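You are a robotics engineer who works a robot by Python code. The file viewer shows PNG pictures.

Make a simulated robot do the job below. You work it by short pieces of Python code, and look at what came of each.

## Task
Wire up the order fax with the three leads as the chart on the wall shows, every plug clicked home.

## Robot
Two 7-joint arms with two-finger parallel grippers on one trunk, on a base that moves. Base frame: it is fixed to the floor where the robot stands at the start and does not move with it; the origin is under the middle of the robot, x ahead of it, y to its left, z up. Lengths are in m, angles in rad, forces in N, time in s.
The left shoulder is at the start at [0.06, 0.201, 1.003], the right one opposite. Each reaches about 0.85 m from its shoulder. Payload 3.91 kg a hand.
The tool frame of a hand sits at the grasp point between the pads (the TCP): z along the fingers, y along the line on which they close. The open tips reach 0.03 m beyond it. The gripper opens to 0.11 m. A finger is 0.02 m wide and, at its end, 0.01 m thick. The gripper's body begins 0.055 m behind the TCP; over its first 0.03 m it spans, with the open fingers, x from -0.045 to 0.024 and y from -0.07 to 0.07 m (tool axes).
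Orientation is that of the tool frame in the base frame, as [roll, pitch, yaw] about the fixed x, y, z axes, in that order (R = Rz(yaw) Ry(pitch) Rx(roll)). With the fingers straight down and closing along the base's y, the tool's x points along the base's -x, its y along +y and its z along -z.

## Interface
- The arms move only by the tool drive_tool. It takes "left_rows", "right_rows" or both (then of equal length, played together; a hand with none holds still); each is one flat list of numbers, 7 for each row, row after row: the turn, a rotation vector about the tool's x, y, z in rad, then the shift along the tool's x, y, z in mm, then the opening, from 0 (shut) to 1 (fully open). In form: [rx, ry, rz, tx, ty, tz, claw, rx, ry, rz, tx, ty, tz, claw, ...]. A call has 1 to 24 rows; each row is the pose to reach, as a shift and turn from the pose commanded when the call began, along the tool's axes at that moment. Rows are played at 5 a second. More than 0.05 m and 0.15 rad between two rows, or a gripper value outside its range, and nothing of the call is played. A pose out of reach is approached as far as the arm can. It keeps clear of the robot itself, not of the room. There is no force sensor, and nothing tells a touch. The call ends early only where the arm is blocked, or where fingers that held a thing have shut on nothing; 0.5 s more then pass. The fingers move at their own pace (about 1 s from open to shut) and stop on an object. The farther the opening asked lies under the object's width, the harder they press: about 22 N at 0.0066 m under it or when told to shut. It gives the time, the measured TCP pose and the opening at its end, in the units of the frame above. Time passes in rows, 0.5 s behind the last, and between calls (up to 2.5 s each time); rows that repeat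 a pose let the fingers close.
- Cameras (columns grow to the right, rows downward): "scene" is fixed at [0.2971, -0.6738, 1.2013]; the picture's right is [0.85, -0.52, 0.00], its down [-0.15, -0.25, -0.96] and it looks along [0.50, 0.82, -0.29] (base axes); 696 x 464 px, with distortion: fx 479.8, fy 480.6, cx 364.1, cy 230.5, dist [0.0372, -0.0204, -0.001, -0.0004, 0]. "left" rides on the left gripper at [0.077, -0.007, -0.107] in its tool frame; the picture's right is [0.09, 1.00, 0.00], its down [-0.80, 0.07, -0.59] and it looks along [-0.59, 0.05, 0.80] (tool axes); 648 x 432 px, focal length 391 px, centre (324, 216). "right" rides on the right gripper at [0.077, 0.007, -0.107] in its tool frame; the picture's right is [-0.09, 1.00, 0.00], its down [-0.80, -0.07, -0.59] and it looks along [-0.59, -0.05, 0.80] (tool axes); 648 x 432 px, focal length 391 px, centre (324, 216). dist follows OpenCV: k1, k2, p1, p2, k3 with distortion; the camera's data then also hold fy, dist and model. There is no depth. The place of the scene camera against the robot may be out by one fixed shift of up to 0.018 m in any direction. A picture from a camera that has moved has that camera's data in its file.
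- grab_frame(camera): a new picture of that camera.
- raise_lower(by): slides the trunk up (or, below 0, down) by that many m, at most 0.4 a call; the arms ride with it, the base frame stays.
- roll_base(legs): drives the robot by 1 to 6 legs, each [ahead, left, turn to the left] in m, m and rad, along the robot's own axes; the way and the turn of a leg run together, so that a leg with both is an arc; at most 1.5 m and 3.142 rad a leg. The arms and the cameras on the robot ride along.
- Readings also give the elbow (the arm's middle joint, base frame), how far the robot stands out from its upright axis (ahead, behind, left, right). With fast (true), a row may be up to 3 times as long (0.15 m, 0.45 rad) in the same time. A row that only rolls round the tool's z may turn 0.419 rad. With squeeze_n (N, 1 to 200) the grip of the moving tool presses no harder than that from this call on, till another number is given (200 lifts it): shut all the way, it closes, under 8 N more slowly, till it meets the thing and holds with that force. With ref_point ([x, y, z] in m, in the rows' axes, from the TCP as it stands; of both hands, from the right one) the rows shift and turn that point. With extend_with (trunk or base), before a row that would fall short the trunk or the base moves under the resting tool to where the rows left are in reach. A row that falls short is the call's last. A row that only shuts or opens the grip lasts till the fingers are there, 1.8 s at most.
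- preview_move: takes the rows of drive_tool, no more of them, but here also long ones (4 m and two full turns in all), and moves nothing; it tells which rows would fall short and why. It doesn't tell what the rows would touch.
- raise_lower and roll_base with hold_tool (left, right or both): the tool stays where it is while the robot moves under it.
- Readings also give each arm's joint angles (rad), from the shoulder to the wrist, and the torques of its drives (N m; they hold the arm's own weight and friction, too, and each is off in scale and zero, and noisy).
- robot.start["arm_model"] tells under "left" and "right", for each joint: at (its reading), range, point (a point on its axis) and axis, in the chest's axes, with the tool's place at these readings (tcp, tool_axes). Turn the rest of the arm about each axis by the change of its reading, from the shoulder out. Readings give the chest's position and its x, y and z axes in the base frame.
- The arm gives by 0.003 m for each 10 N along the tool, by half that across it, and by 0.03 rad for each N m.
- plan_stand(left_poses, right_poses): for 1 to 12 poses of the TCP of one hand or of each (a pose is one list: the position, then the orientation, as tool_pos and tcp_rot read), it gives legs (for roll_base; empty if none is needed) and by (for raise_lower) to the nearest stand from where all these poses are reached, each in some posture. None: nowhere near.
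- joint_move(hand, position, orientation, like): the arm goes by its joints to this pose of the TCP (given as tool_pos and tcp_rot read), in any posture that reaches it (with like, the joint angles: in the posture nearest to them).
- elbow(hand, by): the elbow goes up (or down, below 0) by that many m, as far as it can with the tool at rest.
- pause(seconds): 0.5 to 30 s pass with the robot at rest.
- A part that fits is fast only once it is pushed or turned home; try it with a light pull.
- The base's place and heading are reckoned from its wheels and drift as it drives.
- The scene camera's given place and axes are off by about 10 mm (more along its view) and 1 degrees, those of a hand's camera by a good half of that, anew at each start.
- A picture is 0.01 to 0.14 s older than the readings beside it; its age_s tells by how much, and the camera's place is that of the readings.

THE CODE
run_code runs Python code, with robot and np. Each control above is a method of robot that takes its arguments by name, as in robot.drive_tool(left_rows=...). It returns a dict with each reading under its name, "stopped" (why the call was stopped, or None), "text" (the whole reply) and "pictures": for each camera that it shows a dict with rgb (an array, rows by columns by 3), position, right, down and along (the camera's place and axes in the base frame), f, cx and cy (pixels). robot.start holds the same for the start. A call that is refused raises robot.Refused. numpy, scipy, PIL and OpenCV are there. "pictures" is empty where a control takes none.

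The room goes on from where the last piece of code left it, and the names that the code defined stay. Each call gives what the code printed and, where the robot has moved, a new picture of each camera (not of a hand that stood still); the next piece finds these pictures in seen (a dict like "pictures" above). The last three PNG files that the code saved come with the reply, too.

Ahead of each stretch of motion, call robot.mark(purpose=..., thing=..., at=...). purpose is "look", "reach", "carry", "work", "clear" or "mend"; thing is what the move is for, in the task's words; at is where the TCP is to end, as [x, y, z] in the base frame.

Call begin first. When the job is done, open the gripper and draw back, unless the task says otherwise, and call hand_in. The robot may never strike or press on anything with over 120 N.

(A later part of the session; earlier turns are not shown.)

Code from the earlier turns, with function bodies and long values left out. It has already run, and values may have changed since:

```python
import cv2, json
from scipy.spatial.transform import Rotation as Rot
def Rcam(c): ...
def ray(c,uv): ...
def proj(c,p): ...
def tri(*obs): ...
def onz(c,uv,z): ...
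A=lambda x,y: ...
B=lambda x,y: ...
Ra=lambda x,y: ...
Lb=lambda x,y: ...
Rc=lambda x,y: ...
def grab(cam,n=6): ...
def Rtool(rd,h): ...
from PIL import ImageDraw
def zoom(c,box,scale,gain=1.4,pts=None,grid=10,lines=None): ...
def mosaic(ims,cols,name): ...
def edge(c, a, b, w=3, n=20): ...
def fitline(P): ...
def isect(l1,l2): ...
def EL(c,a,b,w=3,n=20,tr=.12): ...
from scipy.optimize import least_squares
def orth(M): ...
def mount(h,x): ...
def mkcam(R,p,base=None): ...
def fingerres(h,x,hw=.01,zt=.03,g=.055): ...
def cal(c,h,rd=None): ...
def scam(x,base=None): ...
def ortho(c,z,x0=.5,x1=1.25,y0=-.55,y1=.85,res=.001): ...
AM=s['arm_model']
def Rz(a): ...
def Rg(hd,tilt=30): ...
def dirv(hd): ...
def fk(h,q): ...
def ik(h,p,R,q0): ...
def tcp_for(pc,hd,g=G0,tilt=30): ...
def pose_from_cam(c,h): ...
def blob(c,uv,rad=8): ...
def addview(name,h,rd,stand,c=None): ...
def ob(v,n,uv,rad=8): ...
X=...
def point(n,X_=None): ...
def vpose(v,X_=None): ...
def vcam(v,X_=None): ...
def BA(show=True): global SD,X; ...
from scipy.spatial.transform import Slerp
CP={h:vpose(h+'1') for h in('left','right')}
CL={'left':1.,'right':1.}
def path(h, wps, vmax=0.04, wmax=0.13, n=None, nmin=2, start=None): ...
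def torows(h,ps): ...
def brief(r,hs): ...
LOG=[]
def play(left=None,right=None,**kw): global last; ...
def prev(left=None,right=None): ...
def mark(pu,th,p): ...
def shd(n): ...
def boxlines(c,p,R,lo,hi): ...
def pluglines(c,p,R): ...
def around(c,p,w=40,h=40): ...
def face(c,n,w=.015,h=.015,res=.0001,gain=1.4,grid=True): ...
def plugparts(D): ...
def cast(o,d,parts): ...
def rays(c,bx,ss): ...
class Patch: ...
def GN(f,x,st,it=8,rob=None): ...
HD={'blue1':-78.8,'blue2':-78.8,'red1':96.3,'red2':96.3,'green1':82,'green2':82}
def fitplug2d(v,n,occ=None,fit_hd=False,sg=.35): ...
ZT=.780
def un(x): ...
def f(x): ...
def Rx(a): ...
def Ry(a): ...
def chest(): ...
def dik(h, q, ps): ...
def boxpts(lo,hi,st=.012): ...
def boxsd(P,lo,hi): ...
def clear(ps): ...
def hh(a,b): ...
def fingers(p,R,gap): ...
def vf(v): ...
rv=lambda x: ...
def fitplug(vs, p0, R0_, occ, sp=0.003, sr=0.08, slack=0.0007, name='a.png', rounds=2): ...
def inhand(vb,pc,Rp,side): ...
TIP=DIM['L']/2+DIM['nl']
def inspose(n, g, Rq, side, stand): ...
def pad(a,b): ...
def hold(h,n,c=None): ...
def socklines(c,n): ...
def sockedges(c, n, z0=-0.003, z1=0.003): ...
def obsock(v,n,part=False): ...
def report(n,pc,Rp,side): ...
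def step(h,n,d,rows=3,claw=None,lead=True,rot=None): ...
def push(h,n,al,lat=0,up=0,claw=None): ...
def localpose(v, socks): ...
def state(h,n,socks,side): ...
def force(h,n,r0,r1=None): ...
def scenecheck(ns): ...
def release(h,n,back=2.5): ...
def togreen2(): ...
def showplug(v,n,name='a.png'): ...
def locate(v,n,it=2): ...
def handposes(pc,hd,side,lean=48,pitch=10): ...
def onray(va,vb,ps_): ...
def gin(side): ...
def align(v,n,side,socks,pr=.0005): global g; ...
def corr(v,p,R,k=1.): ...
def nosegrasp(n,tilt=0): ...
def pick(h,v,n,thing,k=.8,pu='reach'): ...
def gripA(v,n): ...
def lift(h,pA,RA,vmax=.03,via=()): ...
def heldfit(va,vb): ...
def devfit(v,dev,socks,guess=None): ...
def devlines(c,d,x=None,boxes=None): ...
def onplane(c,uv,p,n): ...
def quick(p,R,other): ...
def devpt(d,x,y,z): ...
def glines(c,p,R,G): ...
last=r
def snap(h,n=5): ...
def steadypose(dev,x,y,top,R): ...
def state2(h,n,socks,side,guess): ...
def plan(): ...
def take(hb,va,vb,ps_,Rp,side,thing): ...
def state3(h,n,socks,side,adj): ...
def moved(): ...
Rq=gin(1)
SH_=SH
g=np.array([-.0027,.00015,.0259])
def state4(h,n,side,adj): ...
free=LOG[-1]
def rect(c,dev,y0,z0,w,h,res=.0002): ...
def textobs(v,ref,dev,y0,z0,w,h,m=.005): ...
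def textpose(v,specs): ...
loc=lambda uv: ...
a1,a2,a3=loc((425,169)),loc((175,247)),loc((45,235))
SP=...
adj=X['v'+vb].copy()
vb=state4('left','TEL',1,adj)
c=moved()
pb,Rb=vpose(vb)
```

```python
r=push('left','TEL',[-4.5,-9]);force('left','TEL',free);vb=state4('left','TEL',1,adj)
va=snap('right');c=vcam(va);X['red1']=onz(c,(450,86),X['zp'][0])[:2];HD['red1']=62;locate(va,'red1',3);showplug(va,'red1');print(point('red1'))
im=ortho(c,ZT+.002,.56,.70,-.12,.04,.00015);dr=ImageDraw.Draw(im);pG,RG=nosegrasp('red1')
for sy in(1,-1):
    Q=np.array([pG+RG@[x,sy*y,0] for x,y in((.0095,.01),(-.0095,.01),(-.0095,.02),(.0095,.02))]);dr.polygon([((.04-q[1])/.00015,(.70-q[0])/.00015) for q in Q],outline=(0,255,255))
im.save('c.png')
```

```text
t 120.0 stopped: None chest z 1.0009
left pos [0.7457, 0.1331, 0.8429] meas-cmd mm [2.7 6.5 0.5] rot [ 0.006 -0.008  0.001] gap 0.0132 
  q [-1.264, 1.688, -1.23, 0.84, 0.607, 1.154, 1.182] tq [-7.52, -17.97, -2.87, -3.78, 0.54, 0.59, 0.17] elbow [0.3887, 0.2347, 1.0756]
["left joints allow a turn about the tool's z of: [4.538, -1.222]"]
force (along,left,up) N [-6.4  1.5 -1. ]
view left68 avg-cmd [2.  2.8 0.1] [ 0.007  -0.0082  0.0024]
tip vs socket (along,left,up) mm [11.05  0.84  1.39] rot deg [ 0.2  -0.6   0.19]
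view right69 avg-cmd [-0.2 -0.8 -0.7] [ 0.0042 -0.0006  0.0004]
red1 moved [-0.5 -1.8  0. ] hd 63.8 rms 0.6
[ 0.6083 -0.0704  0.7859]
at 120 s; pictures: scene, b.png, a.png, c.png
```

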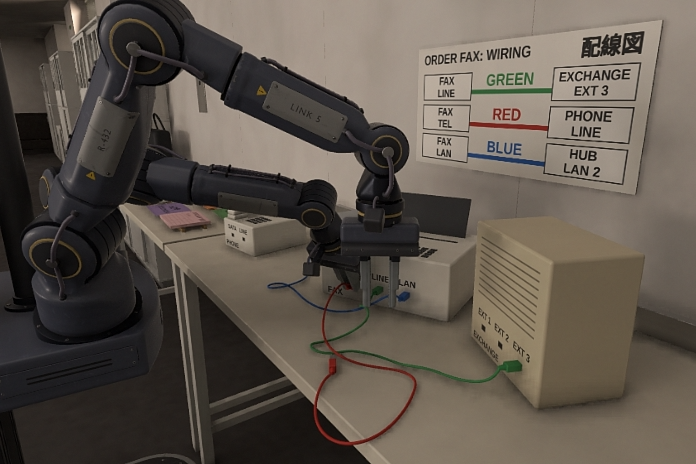

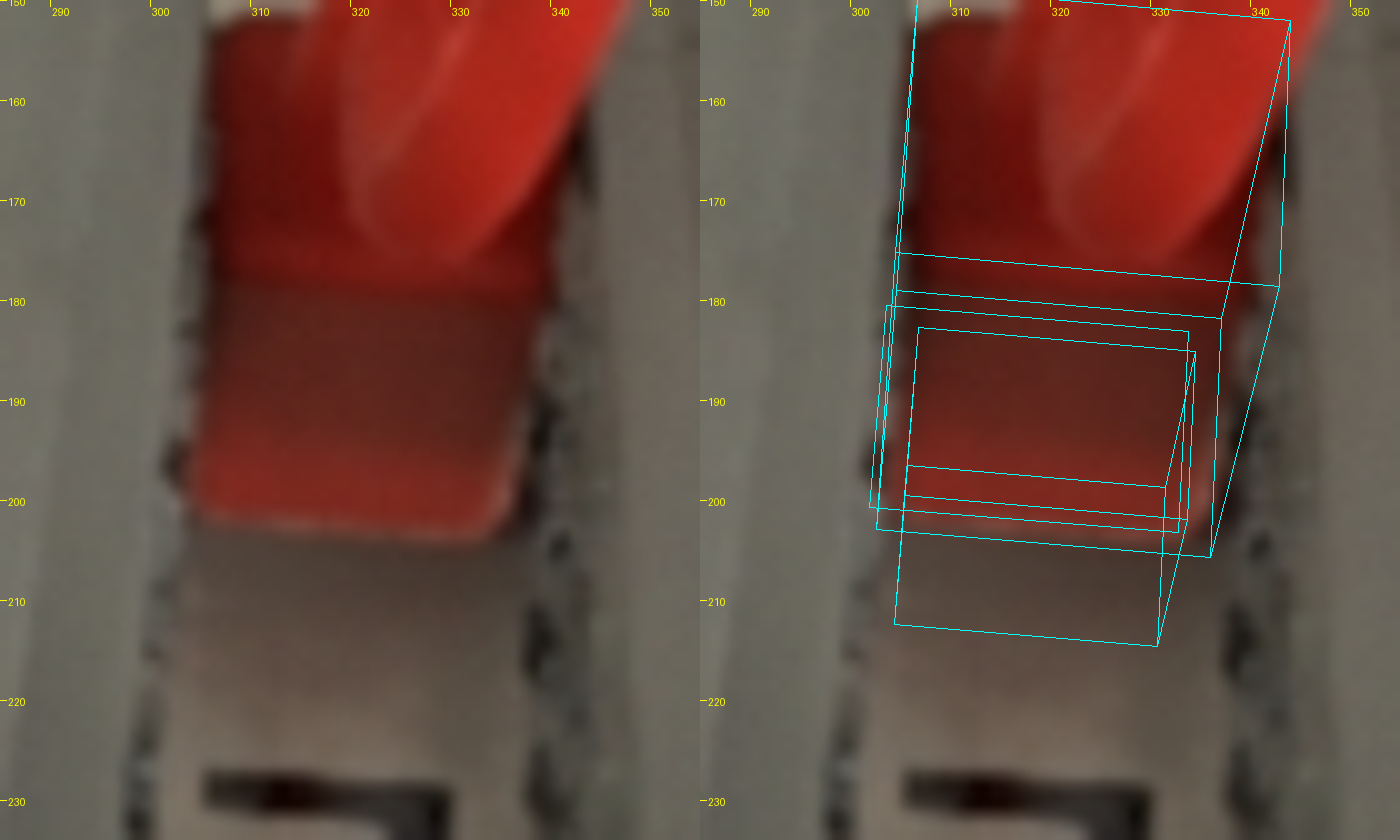

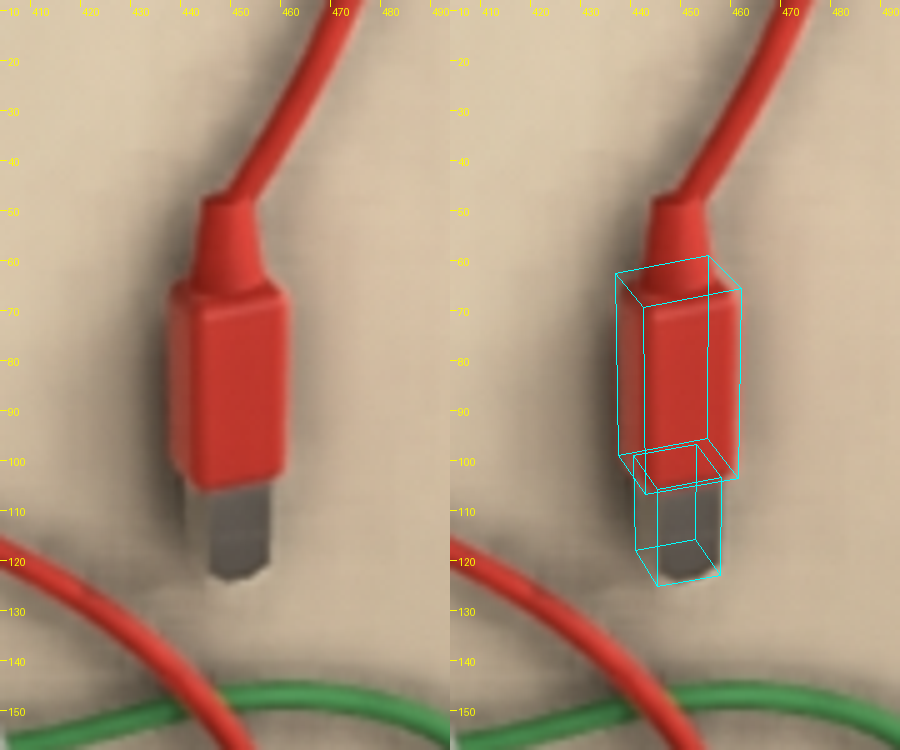

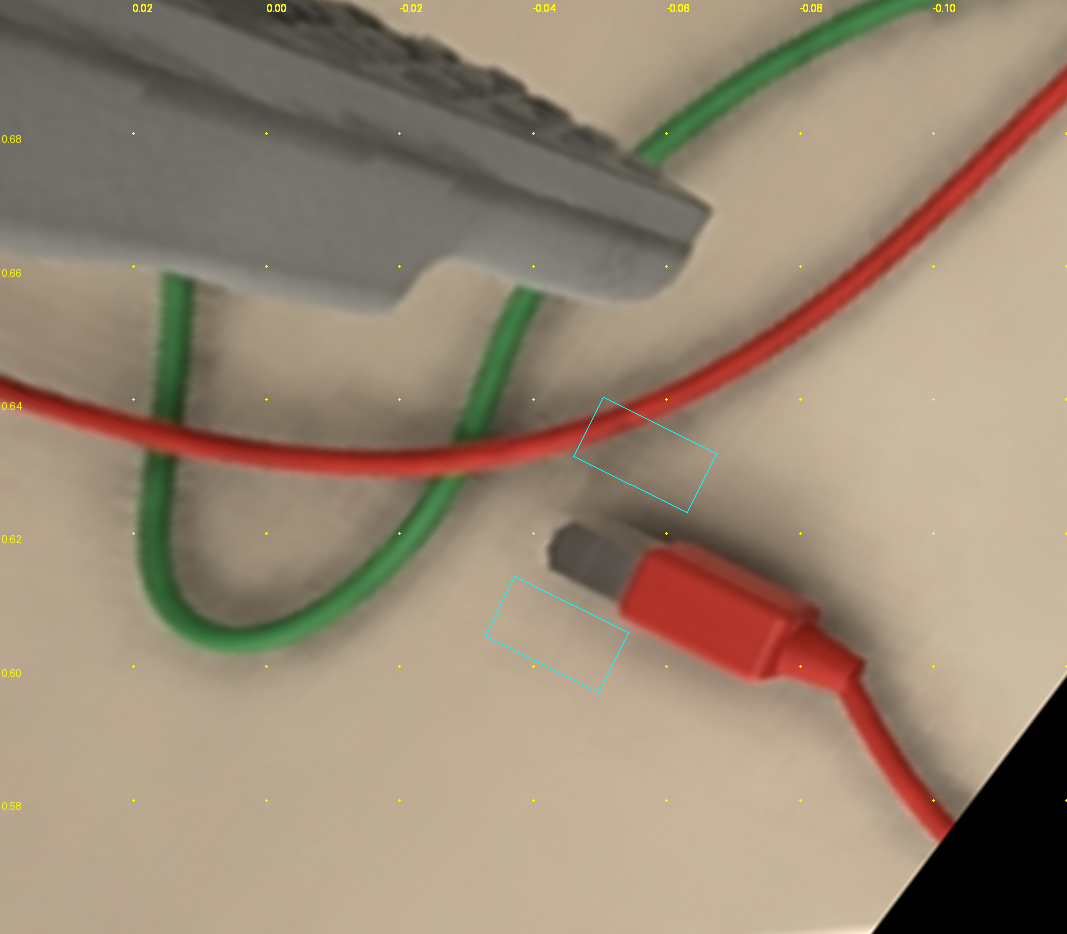

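```python
pA,RA,pB,RB=handposes((.635,.32,.915),0,1,48)
p,R=CP['left'];mark('clear','plug of the red lead',p-R[:,2]*.06);r=release('left','TEL',3)
pl,Rl=CP['left'];b=path('left',[(pl-Rl[:,2]*.06,Rl,.26),(np.array([.66,.2,.95]),Slerp([0,1],Rot.from_matrix([Rl,RB]))(.45).as_matrix(),.3),(pB-RB[:,2]*.05,RB,.3)],vmax=.04)
CP['right']=(CP['right'][0]+[-.001,-.0007,-.0005],CP['right'][1])
pG,RG=nosegrasp('red1');f_=dirv(HD['red1']);a=hold('right',4)+path('right',[(pG-f_*.018+[0,0,.022],RG,.18)],vmax=.03)
a,b=pad(a,b);print(len(a),clear(a),clear(b),min(hh(x,y) for x,y in zip(a,b)));assert min(hh(x,y) for x,y in zip(a,b))>.03 and min(clear(b).values())>.015;prev(left=b,right=a)
mark('reach','second plug of the red lead',pG);r=play(left=b,right=a);va=snap('right');locate(va,'red1');showplug(va,'red1')
```

```text
t 120.9 stopped: None chest z 1.0015
left pos [0.7468, 0.1325, 0.8426] meas-cmd mm [1.2 4.4 0.2] rot [ 0.002 -0.001  0.002] gap 0.0291 
  q [-1.257, 1.684, -1.227, 0.834, 0.609, 1.157, 1.178] tq [-3.81, -19.94, -4.6, -2.94, -0.46, -0.21, 0.06] elbow [0.3895, 0.2359, 1.0745]
["left joints allow a turn about the tool's z of: [4.538, -1.571]"]
11 {} {'fax': 0.038} 0.079
every row is in reach
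t 124.5 stopped: None chest z 1.0022
left pos [0.603, 0.3664, 0.9685] meas-cmd mm [ 0.1  3.7 -0.3] rot [0.005 0.002 0.003] gap 0.0333 
  q [-0.911, 0.22, -0.574, 2.283, 0.958, 0.302, -0.295] tq [-2.64, -3.55, 1.08, -5.62, 0.19, 0.0, 0.15] elbow [0.3329, 0.6059, 1.3292]
right pos [0.6103, -0.0602, 0.8329] meas-cmd mm [-0.   6.1 -0.9] rot [ 0.002  0.003 -0.004] gap 0.0211 
  q [0.489, 0.417, -0.01, 1.864, -0.456, 0.742, -1.293] tq [-3.4, -11.39, 1.34, -3.66, -0.03, -0.18, 0.0] elbow [0.4042, -0.0226, 1.2717]
["left joints allow a turn about the tool's z of: [4.712, -3.665]", "right joints allow a turn about the tool's z of: [5.585, -1.92]"]
view right70 avg-cmd [-0.2  2.  -0.9] [ 0.0021  0.0033 -0.0016]
red1 moved [-1.4  0.3  0. ] hd 64.1 rms 0.67
at 125 s; pictures: scene, right, left, a.png
```

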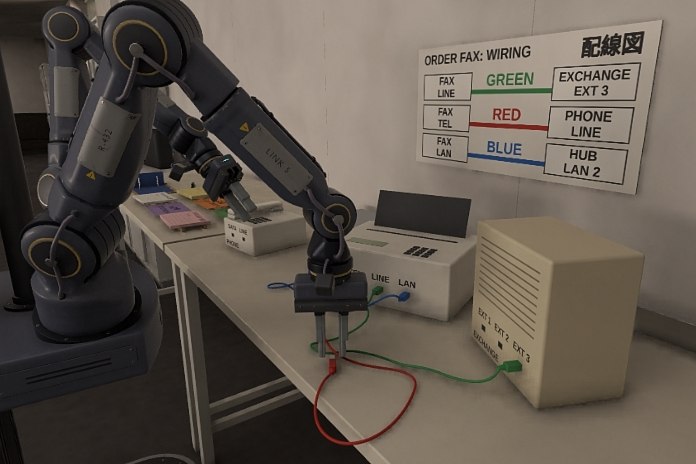

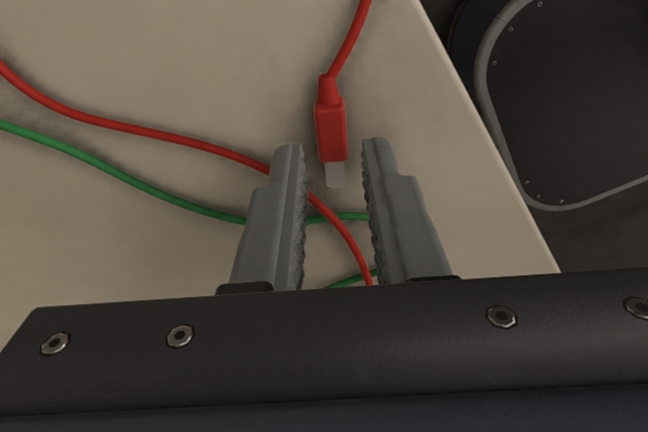

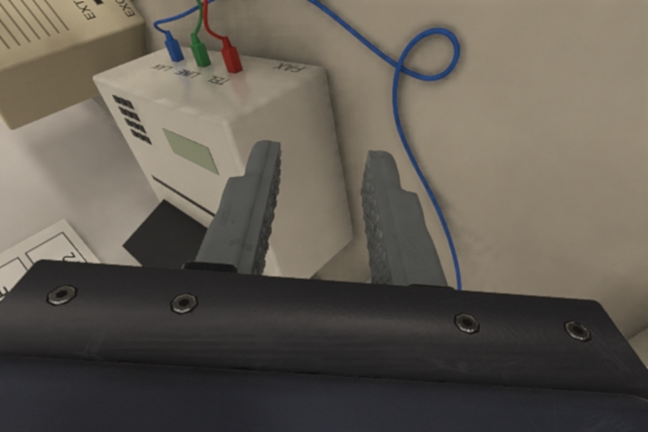

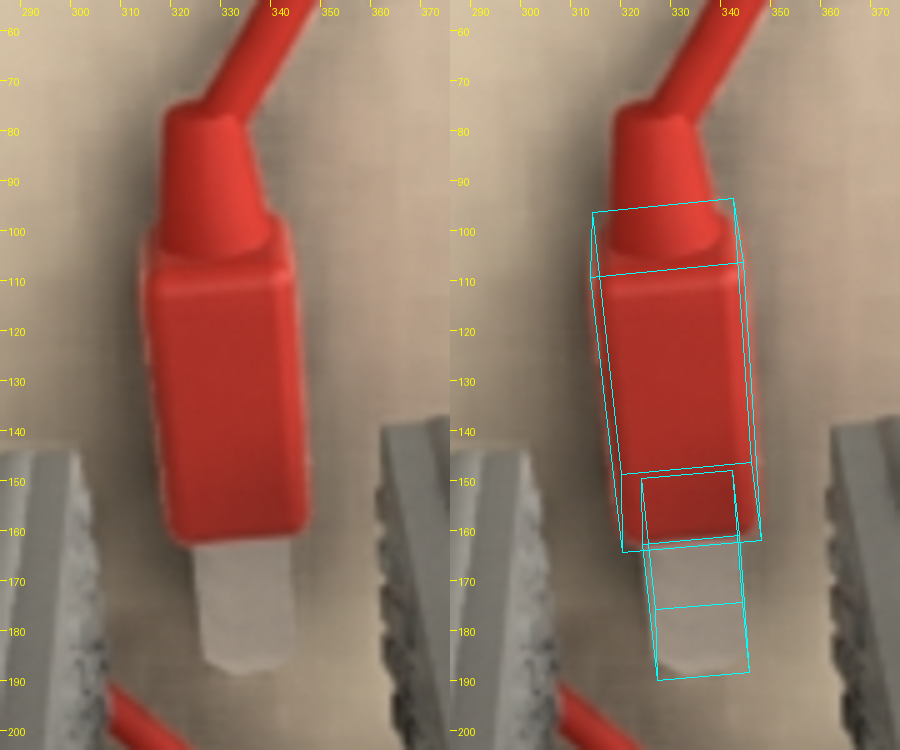

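```python
pG,RG=nosegrasp('red1');f_=dirv(HD['red1']);pG=corr(va,pG,RG,.9)[0]-[0,0,.0005];pG0=pG-f_*.018;c_=CL['right']
ps=[(pG0+[0,0,.014],RG,c_),(pG0+[0,0,.004],RG,c_),(pG0+f_*.004,RG,c_),(pG0+f_*.013,RG,c_),(pG,RG,c_),(pG,RG,0.)]
r=play(right=ps);va=snap('right');gripA(va,'red1')
c=vcam('right40');top=.865
for uv in[(441,40),(478,20),(466,68),(433,96),(493,38),(462,135)]: print(uv,(Rz(X['ph'][2]).T@(onz(c,uv,top)-devpt('ph',0,0,0))).round(3))
c=vcam('right60');zoom(c,(465,80,625,260),5,1.3,lines=devlines(c,'ph')).save('b.png')
```

```text
t 126.6 stopped: None chest z 1.0022
right pos [0.6174, -0.0462, 0.8131] meas-cmd mm [0.4 5.4 1. ] rot [ 0.003  0.004 -0.003] gap 0.0072 
  q [0.456, 0.478, -0.024, 1.876, -0.483, 0.686, -1.237] tq [-3.75, -11.95, 1.37, -3.5, 0.03, -0.14, -0.05] elbow [0.4224, -0.0219, 1.2621]
["right joints allow a turn about the tool's z of: [5.585, -2.094]"]
view right71 avg-cmd [0.5 1.2 0.1] [0.004  0.0039 0.0012]
red1 moved [ 0.8 -0.3  0. ] hd 64.9 rms 0.6
plug in A [22.2 -0.4 26.4]
(441, 40) [ 0.022 -0.026  0.085]
(478, 20) [0.025 0.029 0.085]
(466, 68) [0.072 0.029 0.085]
(433, 96) [ 0.078 -0.022  0.085]
(493, 38) [0.057 0.069 0.085]
(462, 135) [0.177 0.062 0.085]
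at 127 s; pictures: scene, right, a.png, b.png
```

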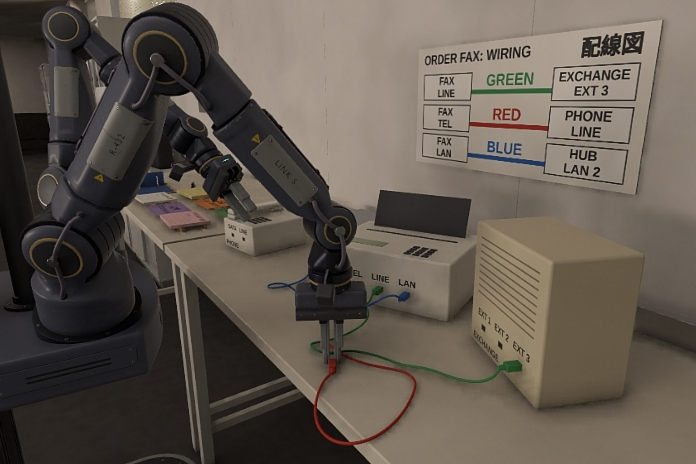

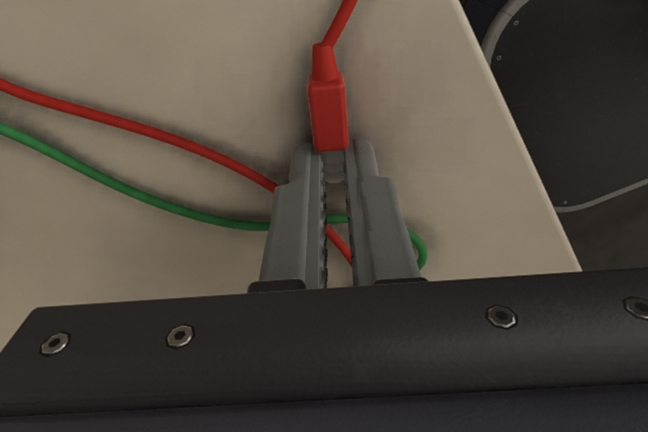

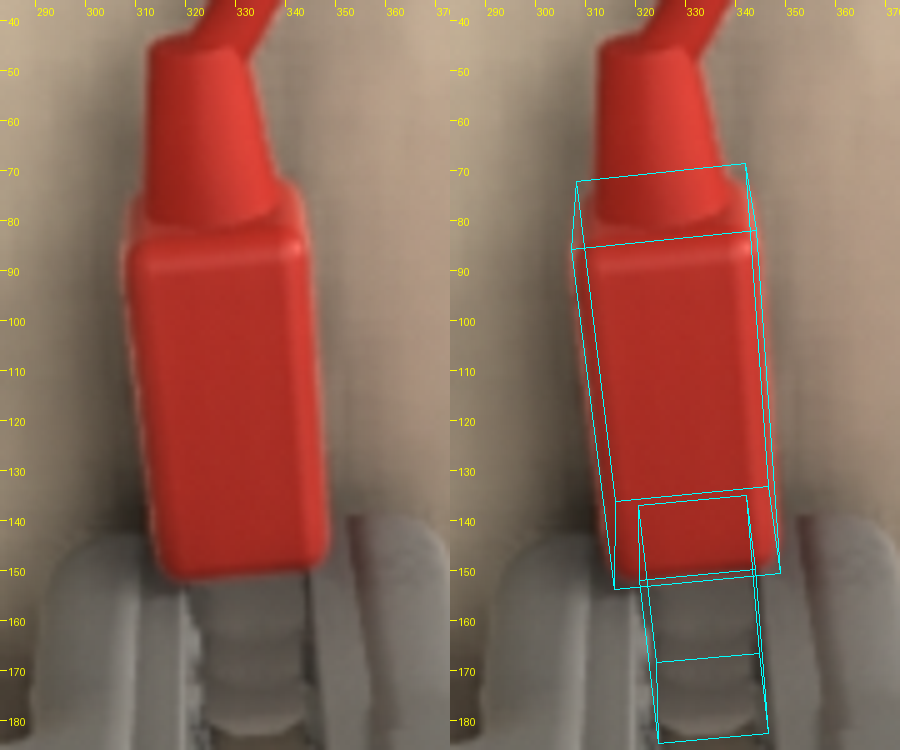

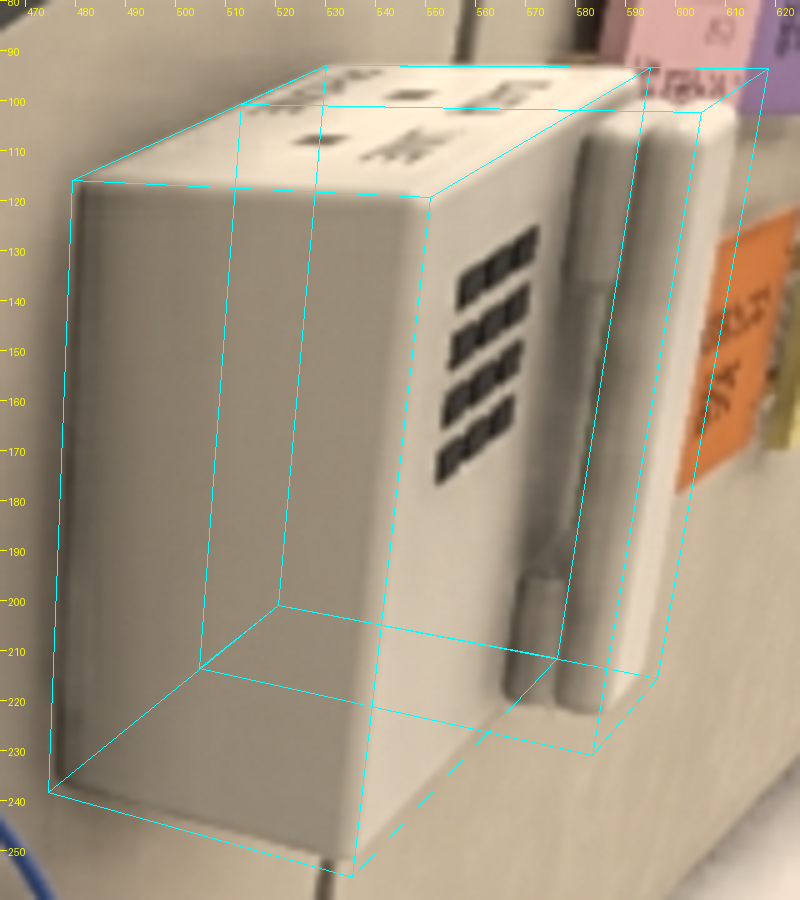

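```python
a=lift('right',pA,RA,vmax=.032);b=path('left',[(pB-RB[:,2]*.035,RB,.3)],n=4);b=hold('left',len(a)-4)+b
print(len(a),clear(a),clear(b),min(hh(x,y) for x,y in zip(a,b)));assert len(a)<=24 and min(clear(a).values())>.025;prev(left=b,right=a)
mark('carry','second plug of the red lead',pA)
r=play(left=b,right=a);va=snap('right');vb=snap('left')
if not r['stopped']: ps_,Rp=heldfit(va,vb)
```

```text
20 {'table': 0.089, 'fax': 0.041} {} 0.07
every row is in reach
t 131.7 stopped: None chest z 1.0022
left pos [0.6093, 0.3595, 0.9578] meas-cmd mm [ 0.7  5.5 -0.2] rot [0.005 0.002 0.003] gap 0.0333 
  q [-0.831, 0.272, -0.487, 2.274, 1.107, 0.278, -0.438] tq [-2.34, -4.54, 1.4, -5.03, 0.3, 0.03, 0.08] elbow [0.3487, 0.6002, 1.3332]
right pos [0.6623, 0.3076, 0.9273] meas-cmd mm [ 0.8  6.9 -0.7] rot [ 0.002  0.005 -0.003] gap 0.0072 
  q [0.066, 0.602, 0.195, 1.792, 0.51, 0.906, -0.15] tq [-4.75, -11.93, 2.81, -3.95, 0.7, 0.25, -0.02] elbow [0.4733, 0.0359, 1.2586]
["left joints allow a turn about the tool's z of: [4.887, -3.665]", "right joints allow a turn about the tool's z of: [3.491, -4.189]"]
view right72 avg-cmd [-0.1  3.2 -1.2] [0.0021 0.0046 0.0003]
view left73 avg-cmd [-0.4  1.1 -0.6] [0.0036 0.0016 0.0053]
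fit dp [ 0.55 -0.71 -0.77] drot deg [0.1 0.2 0.6] slack [ 0.58  0.16 -0.75  0.5 ] sd [0.08 0.18 0.11] [0.2 0.2 0.1] rms 0.69
at 133 s; pictures: scene, right, left, a.png
```

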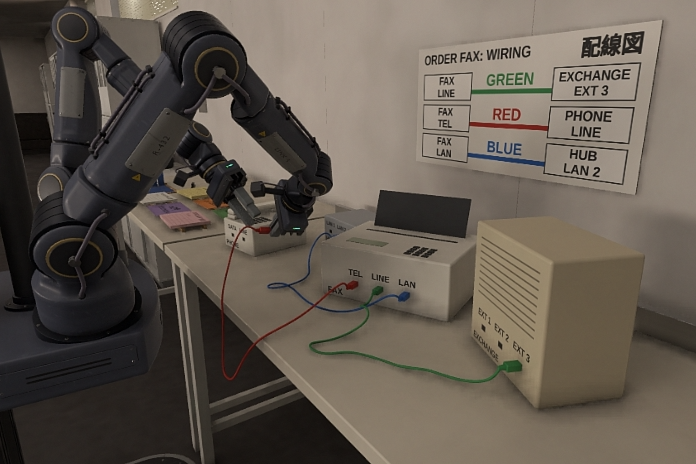

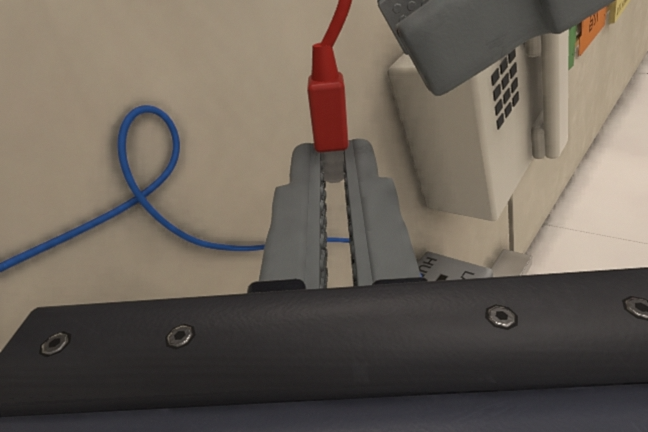

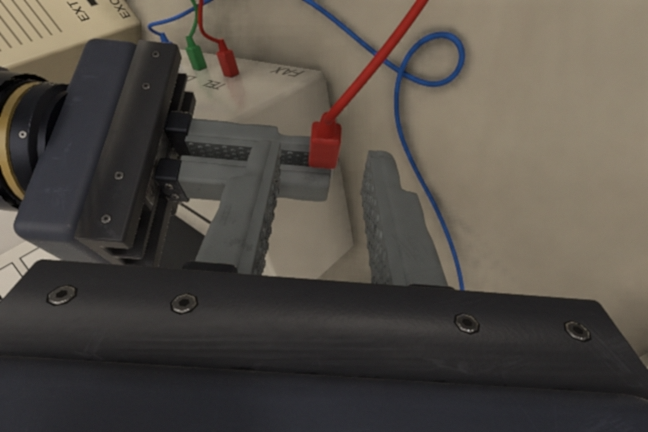

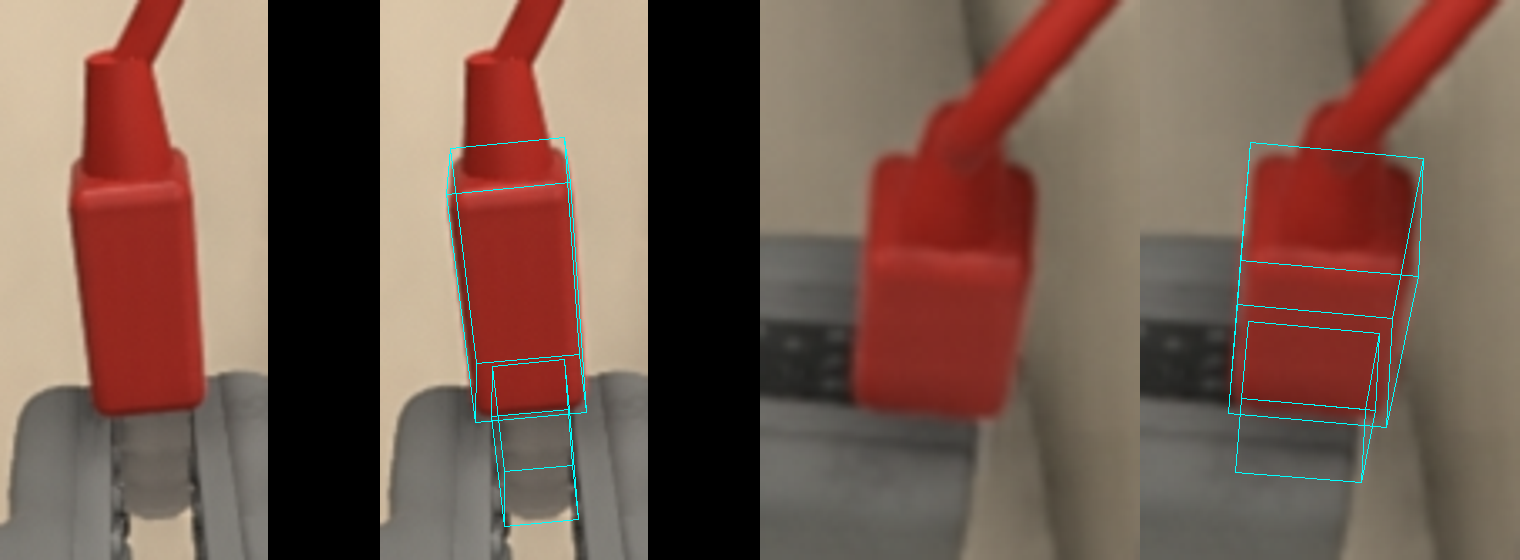

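```python
pc=take('left',va,vb,ps_,Rp,1,'second plug of the red lead');va=snap('right');vb=snap('left')
ps_,Rp2=fitplug([va,vb],pc,Rp,vf(va)+vf(vb),sp=.0003,sr=.005)
g,Rq=inhand(vb,onray(va,vb,ps_),Rp2,1);Rq=gin(1);g[1]=.0001
n='PLINE';pI,RI=inspose(n,g,Rq,1,.006);d=dirv(shd(n))
RS=Rz(np.radians(25))@Rx(15)@Rg(0,17);pS=steadypose('ph',.115,-.005,.085,RS);sh=chest()+AM['right']['point'][1];print(pI,pS,np.linalg.norm(pS-RS[:,2]*.205-sh),hh((pS,RS),(pI+d*.025,RI)),clear([(pS,RS)]))
pa,Ra_=CP['right'];CL['right']=.25
a=path('right',[(pa-Ra_[:,2]*.035+Rp[:,0]*.006,Ra_,.26),(np.array([.70,.33,.975]),Slerp([0,1],Rot.from_matrix([Ra_,RS]))(.4).as_matrix(),.2),(pS+[-.01,-.06,.05],RS,0),(pS+[0,0,.008],RS,0)],vmax=.033)
pb,Rb=CP['left'];Sl=Slerp([0,1],Rot.from_matrix([Rb,RI]))
b=hold('left',3)+path('left',[(np.array([.605,.48,.905]),Sl(.7).as_matrix(),0),(pI-d*.018+[0,0,.008],RI,0),(pI-d*.005,RI,0)],vmax=.035)+[(pI,RI,0)]
a,b=pad(a,b);print(len(a),clear(a),clear(b),[hh(x,y) for x,y in zip(a,b)]);print(dik('left',last['left_joint angles'],b)[::3].round(2))
print([(Rz(X['ph'][2]).T@(w[0]+w[1]@g+(w[1]@Rq)[:,0]*TIP-point(n))).round(3).tolist() for w in b[7:]])
prev(left=b+[(pI+d*.025,RI,0)],right=a+[(pS-[0,0,.014],RS,0)])
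```

```text
tri gap [0.0001, 0.0001]
in A [22.3704 -0.1451 25.6187]
t 134.4 stopped: None chest z 1.0021
left pos [0.6259, 0.3393, 0.9316] meas-cmd mm [ 2.2  4.4 -0.3] rot [ 0.003  0.001 -0.   ] gap 0.0129 
  q [-0.707, 0.398, -0.34, 2.239, 1.48, 0.23, -0.792] tq [-3.56, -6.74, 1.4, -5.01, 0.15, 0.48, 0.15] elbow [0.3846, 0.5731, 1.3244]
["left joints allow a turn about the tool's z of: [4.887, -3.84]"]
view right74 avg-cmd [-0.1  2.9 -1. ] [0.002  0.0047 0.0011]
view left75 avg-cmd [ 0.8  0.1 -0.6] [ 0.0035 -0.0002  0.0008]
fit dp [ 0.25 -0.15 -0.47] drot deg [ 0.1  0.4 -0.2] slack [-0.07  0.06 -1.12  0.21] sd [0.13 0.19 0.17] [0.3 0.2 0.2] rms 0.77
tri gap [0.0003, 0.0003]
in hand [-3.1241  0.1876 23.9293] [-0.0914  0.3598 -0.2543]
[0.6182 0.577  0.8398] [0.7768 0.6079 0.8969] 0.6098062437802549 0.029 {'ph': 0.065}
15 {'fax': 0.045, 'ph': 0.073} {'table': 0.094, 'ph': 0.045} [0.05, 0.069, 0.061, 0.058, 0.063, 0.072, 0.076, 0.072, 0.074, 0.08, 0.087, 0.09, 0.071, 0.057, 0.055]
[[-0.71  0.4  -0.34  2.24  1.48  0.23 -0.79]
 [-0.7   0.42 -0.33  2.23  1.51  0.23 -0.81]
 [-1.06  0.36 -0.78  2.3   0.85  0.2  -0.26]
 [-1.26  0.47 -1.16  2.4   0.6   0.12 -0.18]
 [-0.75  0.5  -0.83  2.46  0.49 -0.21 -0.28]
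 [-0.67  0.53 -0.77  2.41  0.47 -0.21 -0.27]]
[[-0.045, -0.109, 0.066], [-0.039, -0.077, 0.056], [-0.033, -0.046, 0.042], [-0.028, -0.017, 0.024], [-0.023, 0.001, 0.006], [-0.011, 0.0, 0.0], [-0.006, 0.0, 0.0], [-0.006, 0.0, 0.0]]
every row is in reach
at 134 s; pictures: scene, left, a.png
```

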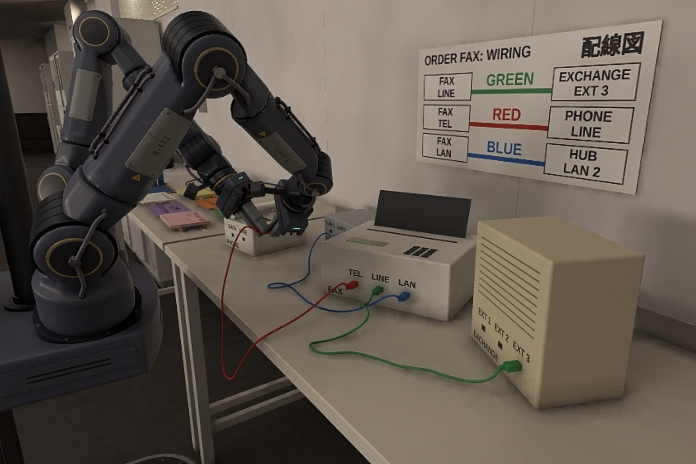

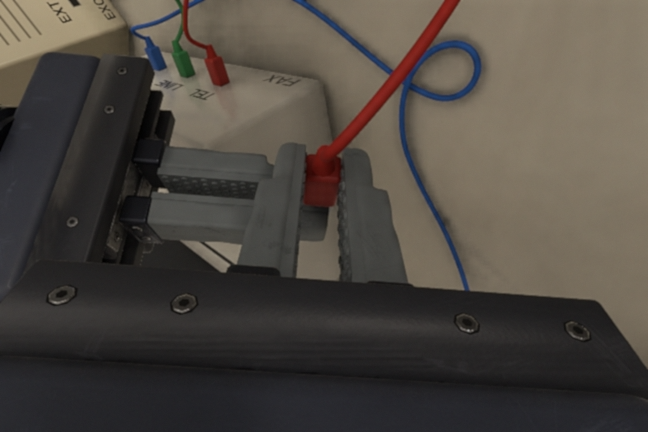

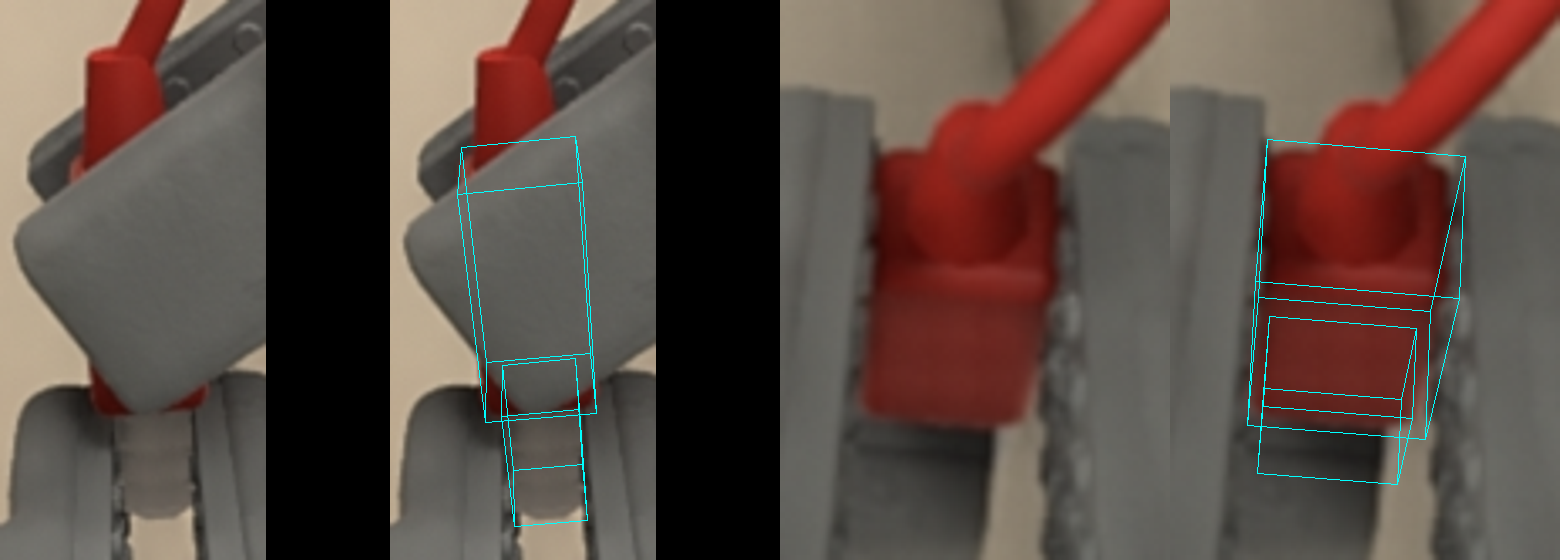

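```python
mark('carry','second plug of the red lead to PHONE LINE',pI)
r=play(right=hold('right',1,.25));assert r['right_finger_gap']>.02
r=play(left=b,right=a);vb=snap('left');va=snap('right');freeR=freeL=LOG[-1]
c=vcam(vb);pb,Rb=vpose(vb);zoom(c,(190,110,530,290),4,2,lines=socklines(c,'PLINE')+socklines(c,'DATA')+pluglines(c,pb+Rb@g,Rb@Rq),grid=20).save('a.png')
c2=vcam(va);zoom(c2,(0,0,648,300),2.2,1.2,lines=devlines(c2,'ph'),grid=50).save('c.png')
```

```text
t 135.2 stopped: None chest z 1.0021
right pos [0.6624, 0.3072, 0.9271] meas-cmd mm [ 0.9  6.5 -0.9] rot [-0.001 -0.002 -0.001] gap 0.0269 
  q [0.063, 0.599, 0.195, 1.794, 0.506, 0.902, -0.15] tq [-4.61, -12.12, 2.79, -3.74, 0.7, 0.16, -0.02] elbow [0.472, 0.0378, 1.2619]
["right joints allow a turn about the tool's z of: [3.491, -4.189]"]
t 139.4 stopped: None chest z 1.0019
left pos [0.6195, 0.5814, 0.8412] meas-cmd mm [1.3 4.4 1.4] rot [ 0.003  0.001 -0.001] gap 0.0129 
  q [-0.7, 0.527, -0.812, 2.414, 0.447, -0.201, -0.25] tq [-3.99, -5.41, -0.54, -3.25, 0.06, -0.45, 0.09] elbow [0.4137, 0.5472, 1.3133]
right pos [0.7765, 0.6136, 0.906] meas-cmd mm [-0.3  5.7  1.1] rot [-0.005  0.001 -0.001] gap 0.0 
  q [-0.737, 1.323, -0.019, 0.682, -0.096, 1.012, 0.346] tq [-5.59, -19.14, 0.92, -6.58, 0.18, -0.46, -0.03] elbow [0.5277, 0.3225, 1.1529]
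["left joints allow a turn about the tool's z of: [4.189, -4.189]", "right joints allow a turn about the tool's z of: [2.793, -3.491]"]
view left76 avg-cmd [-0.2 -0.1  1.2] [ 0.0028 -0.      0.001 ]
view right77 avg-cmd [-2.1  1.8 -0.2] [-0.0043  0.0006  0.0021]
at 139 s; pictures: scene, right, left, a.png, c.png
```

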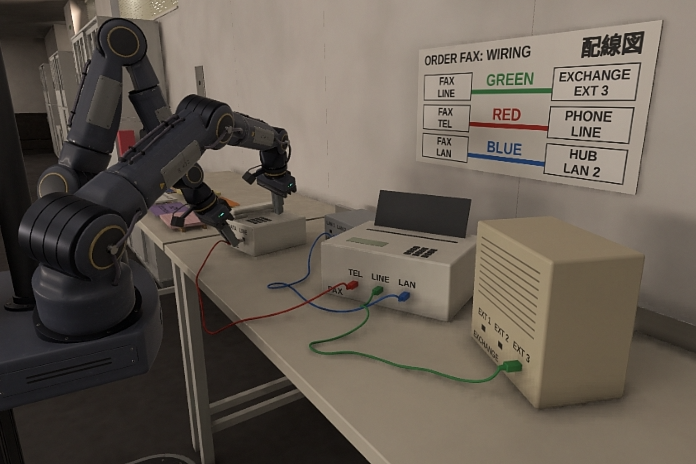

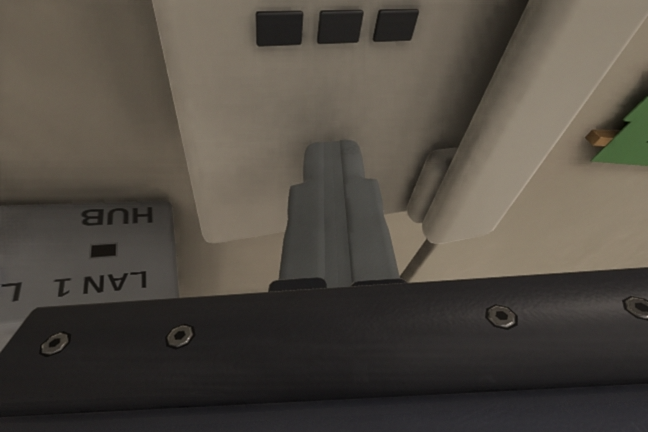

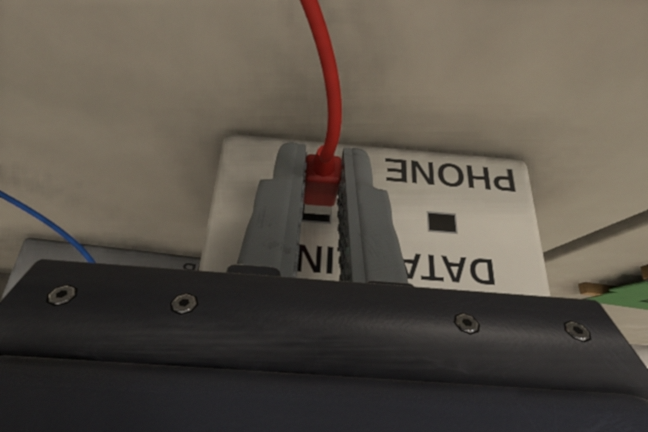

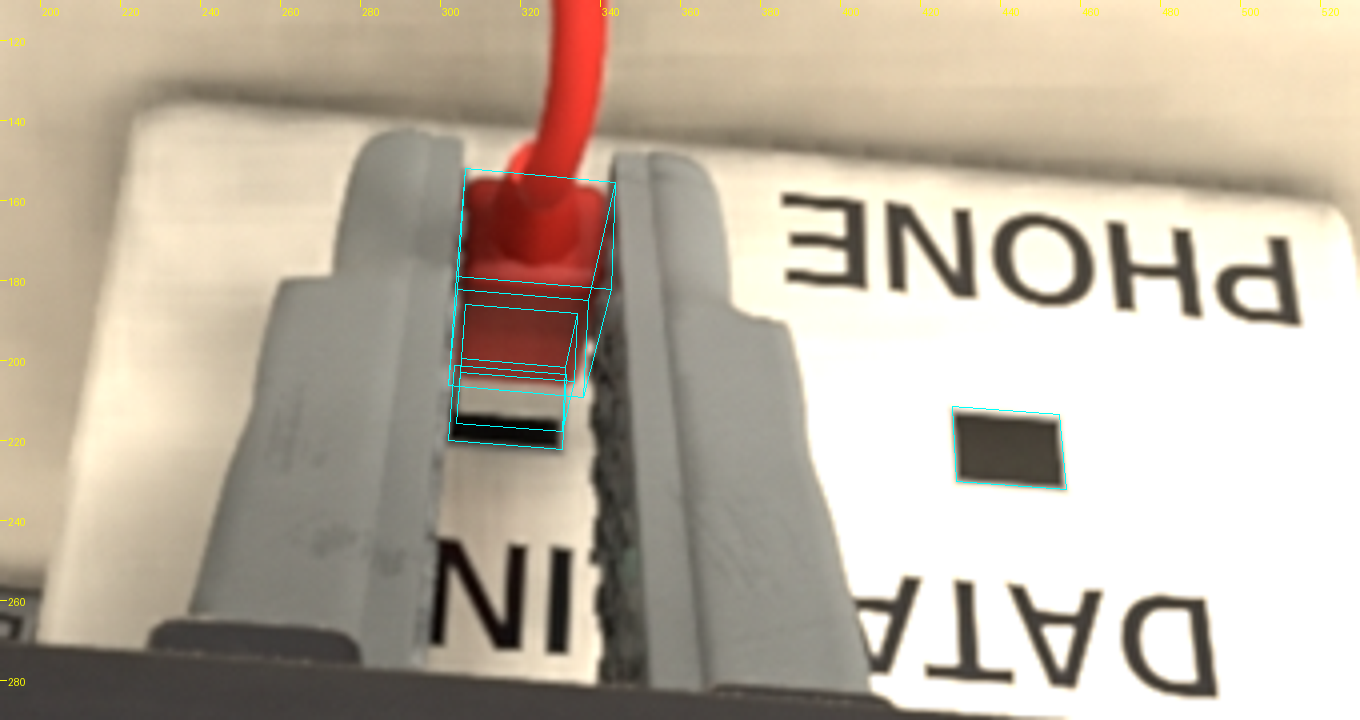

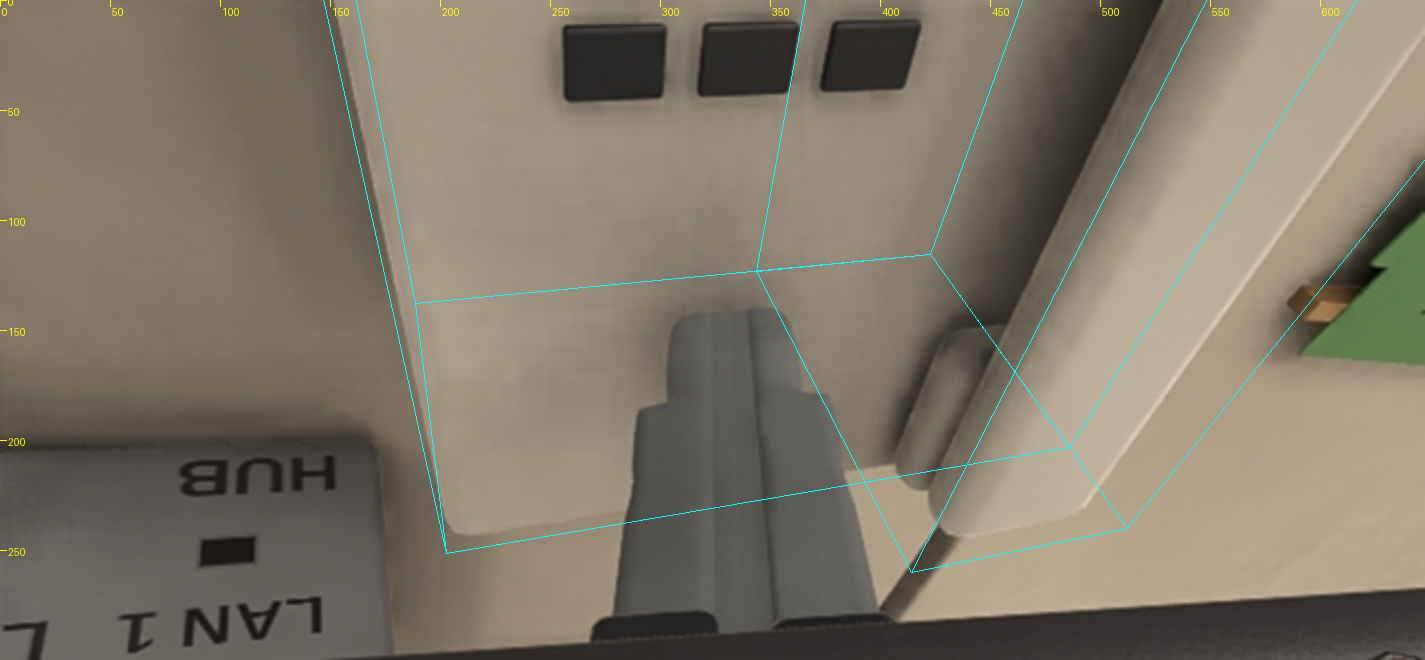

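```python
p,R=CP['right'];mark('work','phone, holding it down',p-[0,0,.009]);hz=R[:,2]*[1,1,0];hz/=np.linalg.norm(hz)
r=play(right=[(p-[0,0,z]-hz*k,R,0.) for z,k in((.006,0),(.013,.0005),(.019,.001))]);force('right','PLINE',freeR)
vb=snap('left');SH=.0087;obsock(vb,'PLINE',True);SH=SH_;align(vb,'PLINE',1,['DATA']);freeL=LOG[-1]
```

```text
t 140.3 stopped: None chest z 1.0021
right pos [0.777, 0.6127, 0.897] meas-cmd mm [ 0.6  5.7 11.1] rot [ 0.004 -0.008 -0.002] gap 0.0 
  q [-0.731, 1.326, -0.019, 0.705, -0.096, 0.976, 0.342] tq [-1.26, -7.63, -0.75, -0.03, -0.42, 0.23, -0.07] elbow [0.5299, 0.3233, 1.1565]
["right joints allow a turn about the tool's z of: [2.967, -3.491]"]
force (along,left,up) N [  4.1   1.4 -19.2]
view left78 avg-cmd [ 0.1 -0.5  0.4] [ 0.0043 -0.0009  0.0023]
left78 PLINE off y,z -0.25 -0.62 size 13.09 6.24
left78 DATA off y,z -0.31 -0.71 size 13.15 9.12
sp [0.0597] [0.0001]
zs [0.8206] [0.0002]
ph [0.6626 0.5878 0.2377] [0.0006 0.0006 0.0051]
vleft78 [ 0.0007 -0.0002  0.     -0.      0.0001  0.0005] [0.0016 0.0018 0.0018 0.0005 0.0004 0.0003]
chi2 63.68209760265799 87
fit dp [-0.   -0.2   0.15] drot deg [-0.1  0.  -0.1] slack [-0.  0.] sd [0.03 0.05 0.07] [0.2 0.1 0.1] rms 0.84
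g [-3.0225 -0.0544 24.1053]
tip vs socket (along,left,up) mm [-6.03 -0.28  0.94] rot deg [ 0.26 -0.12  0.06]
at 140 s; pictures: scene, right, b.png
```

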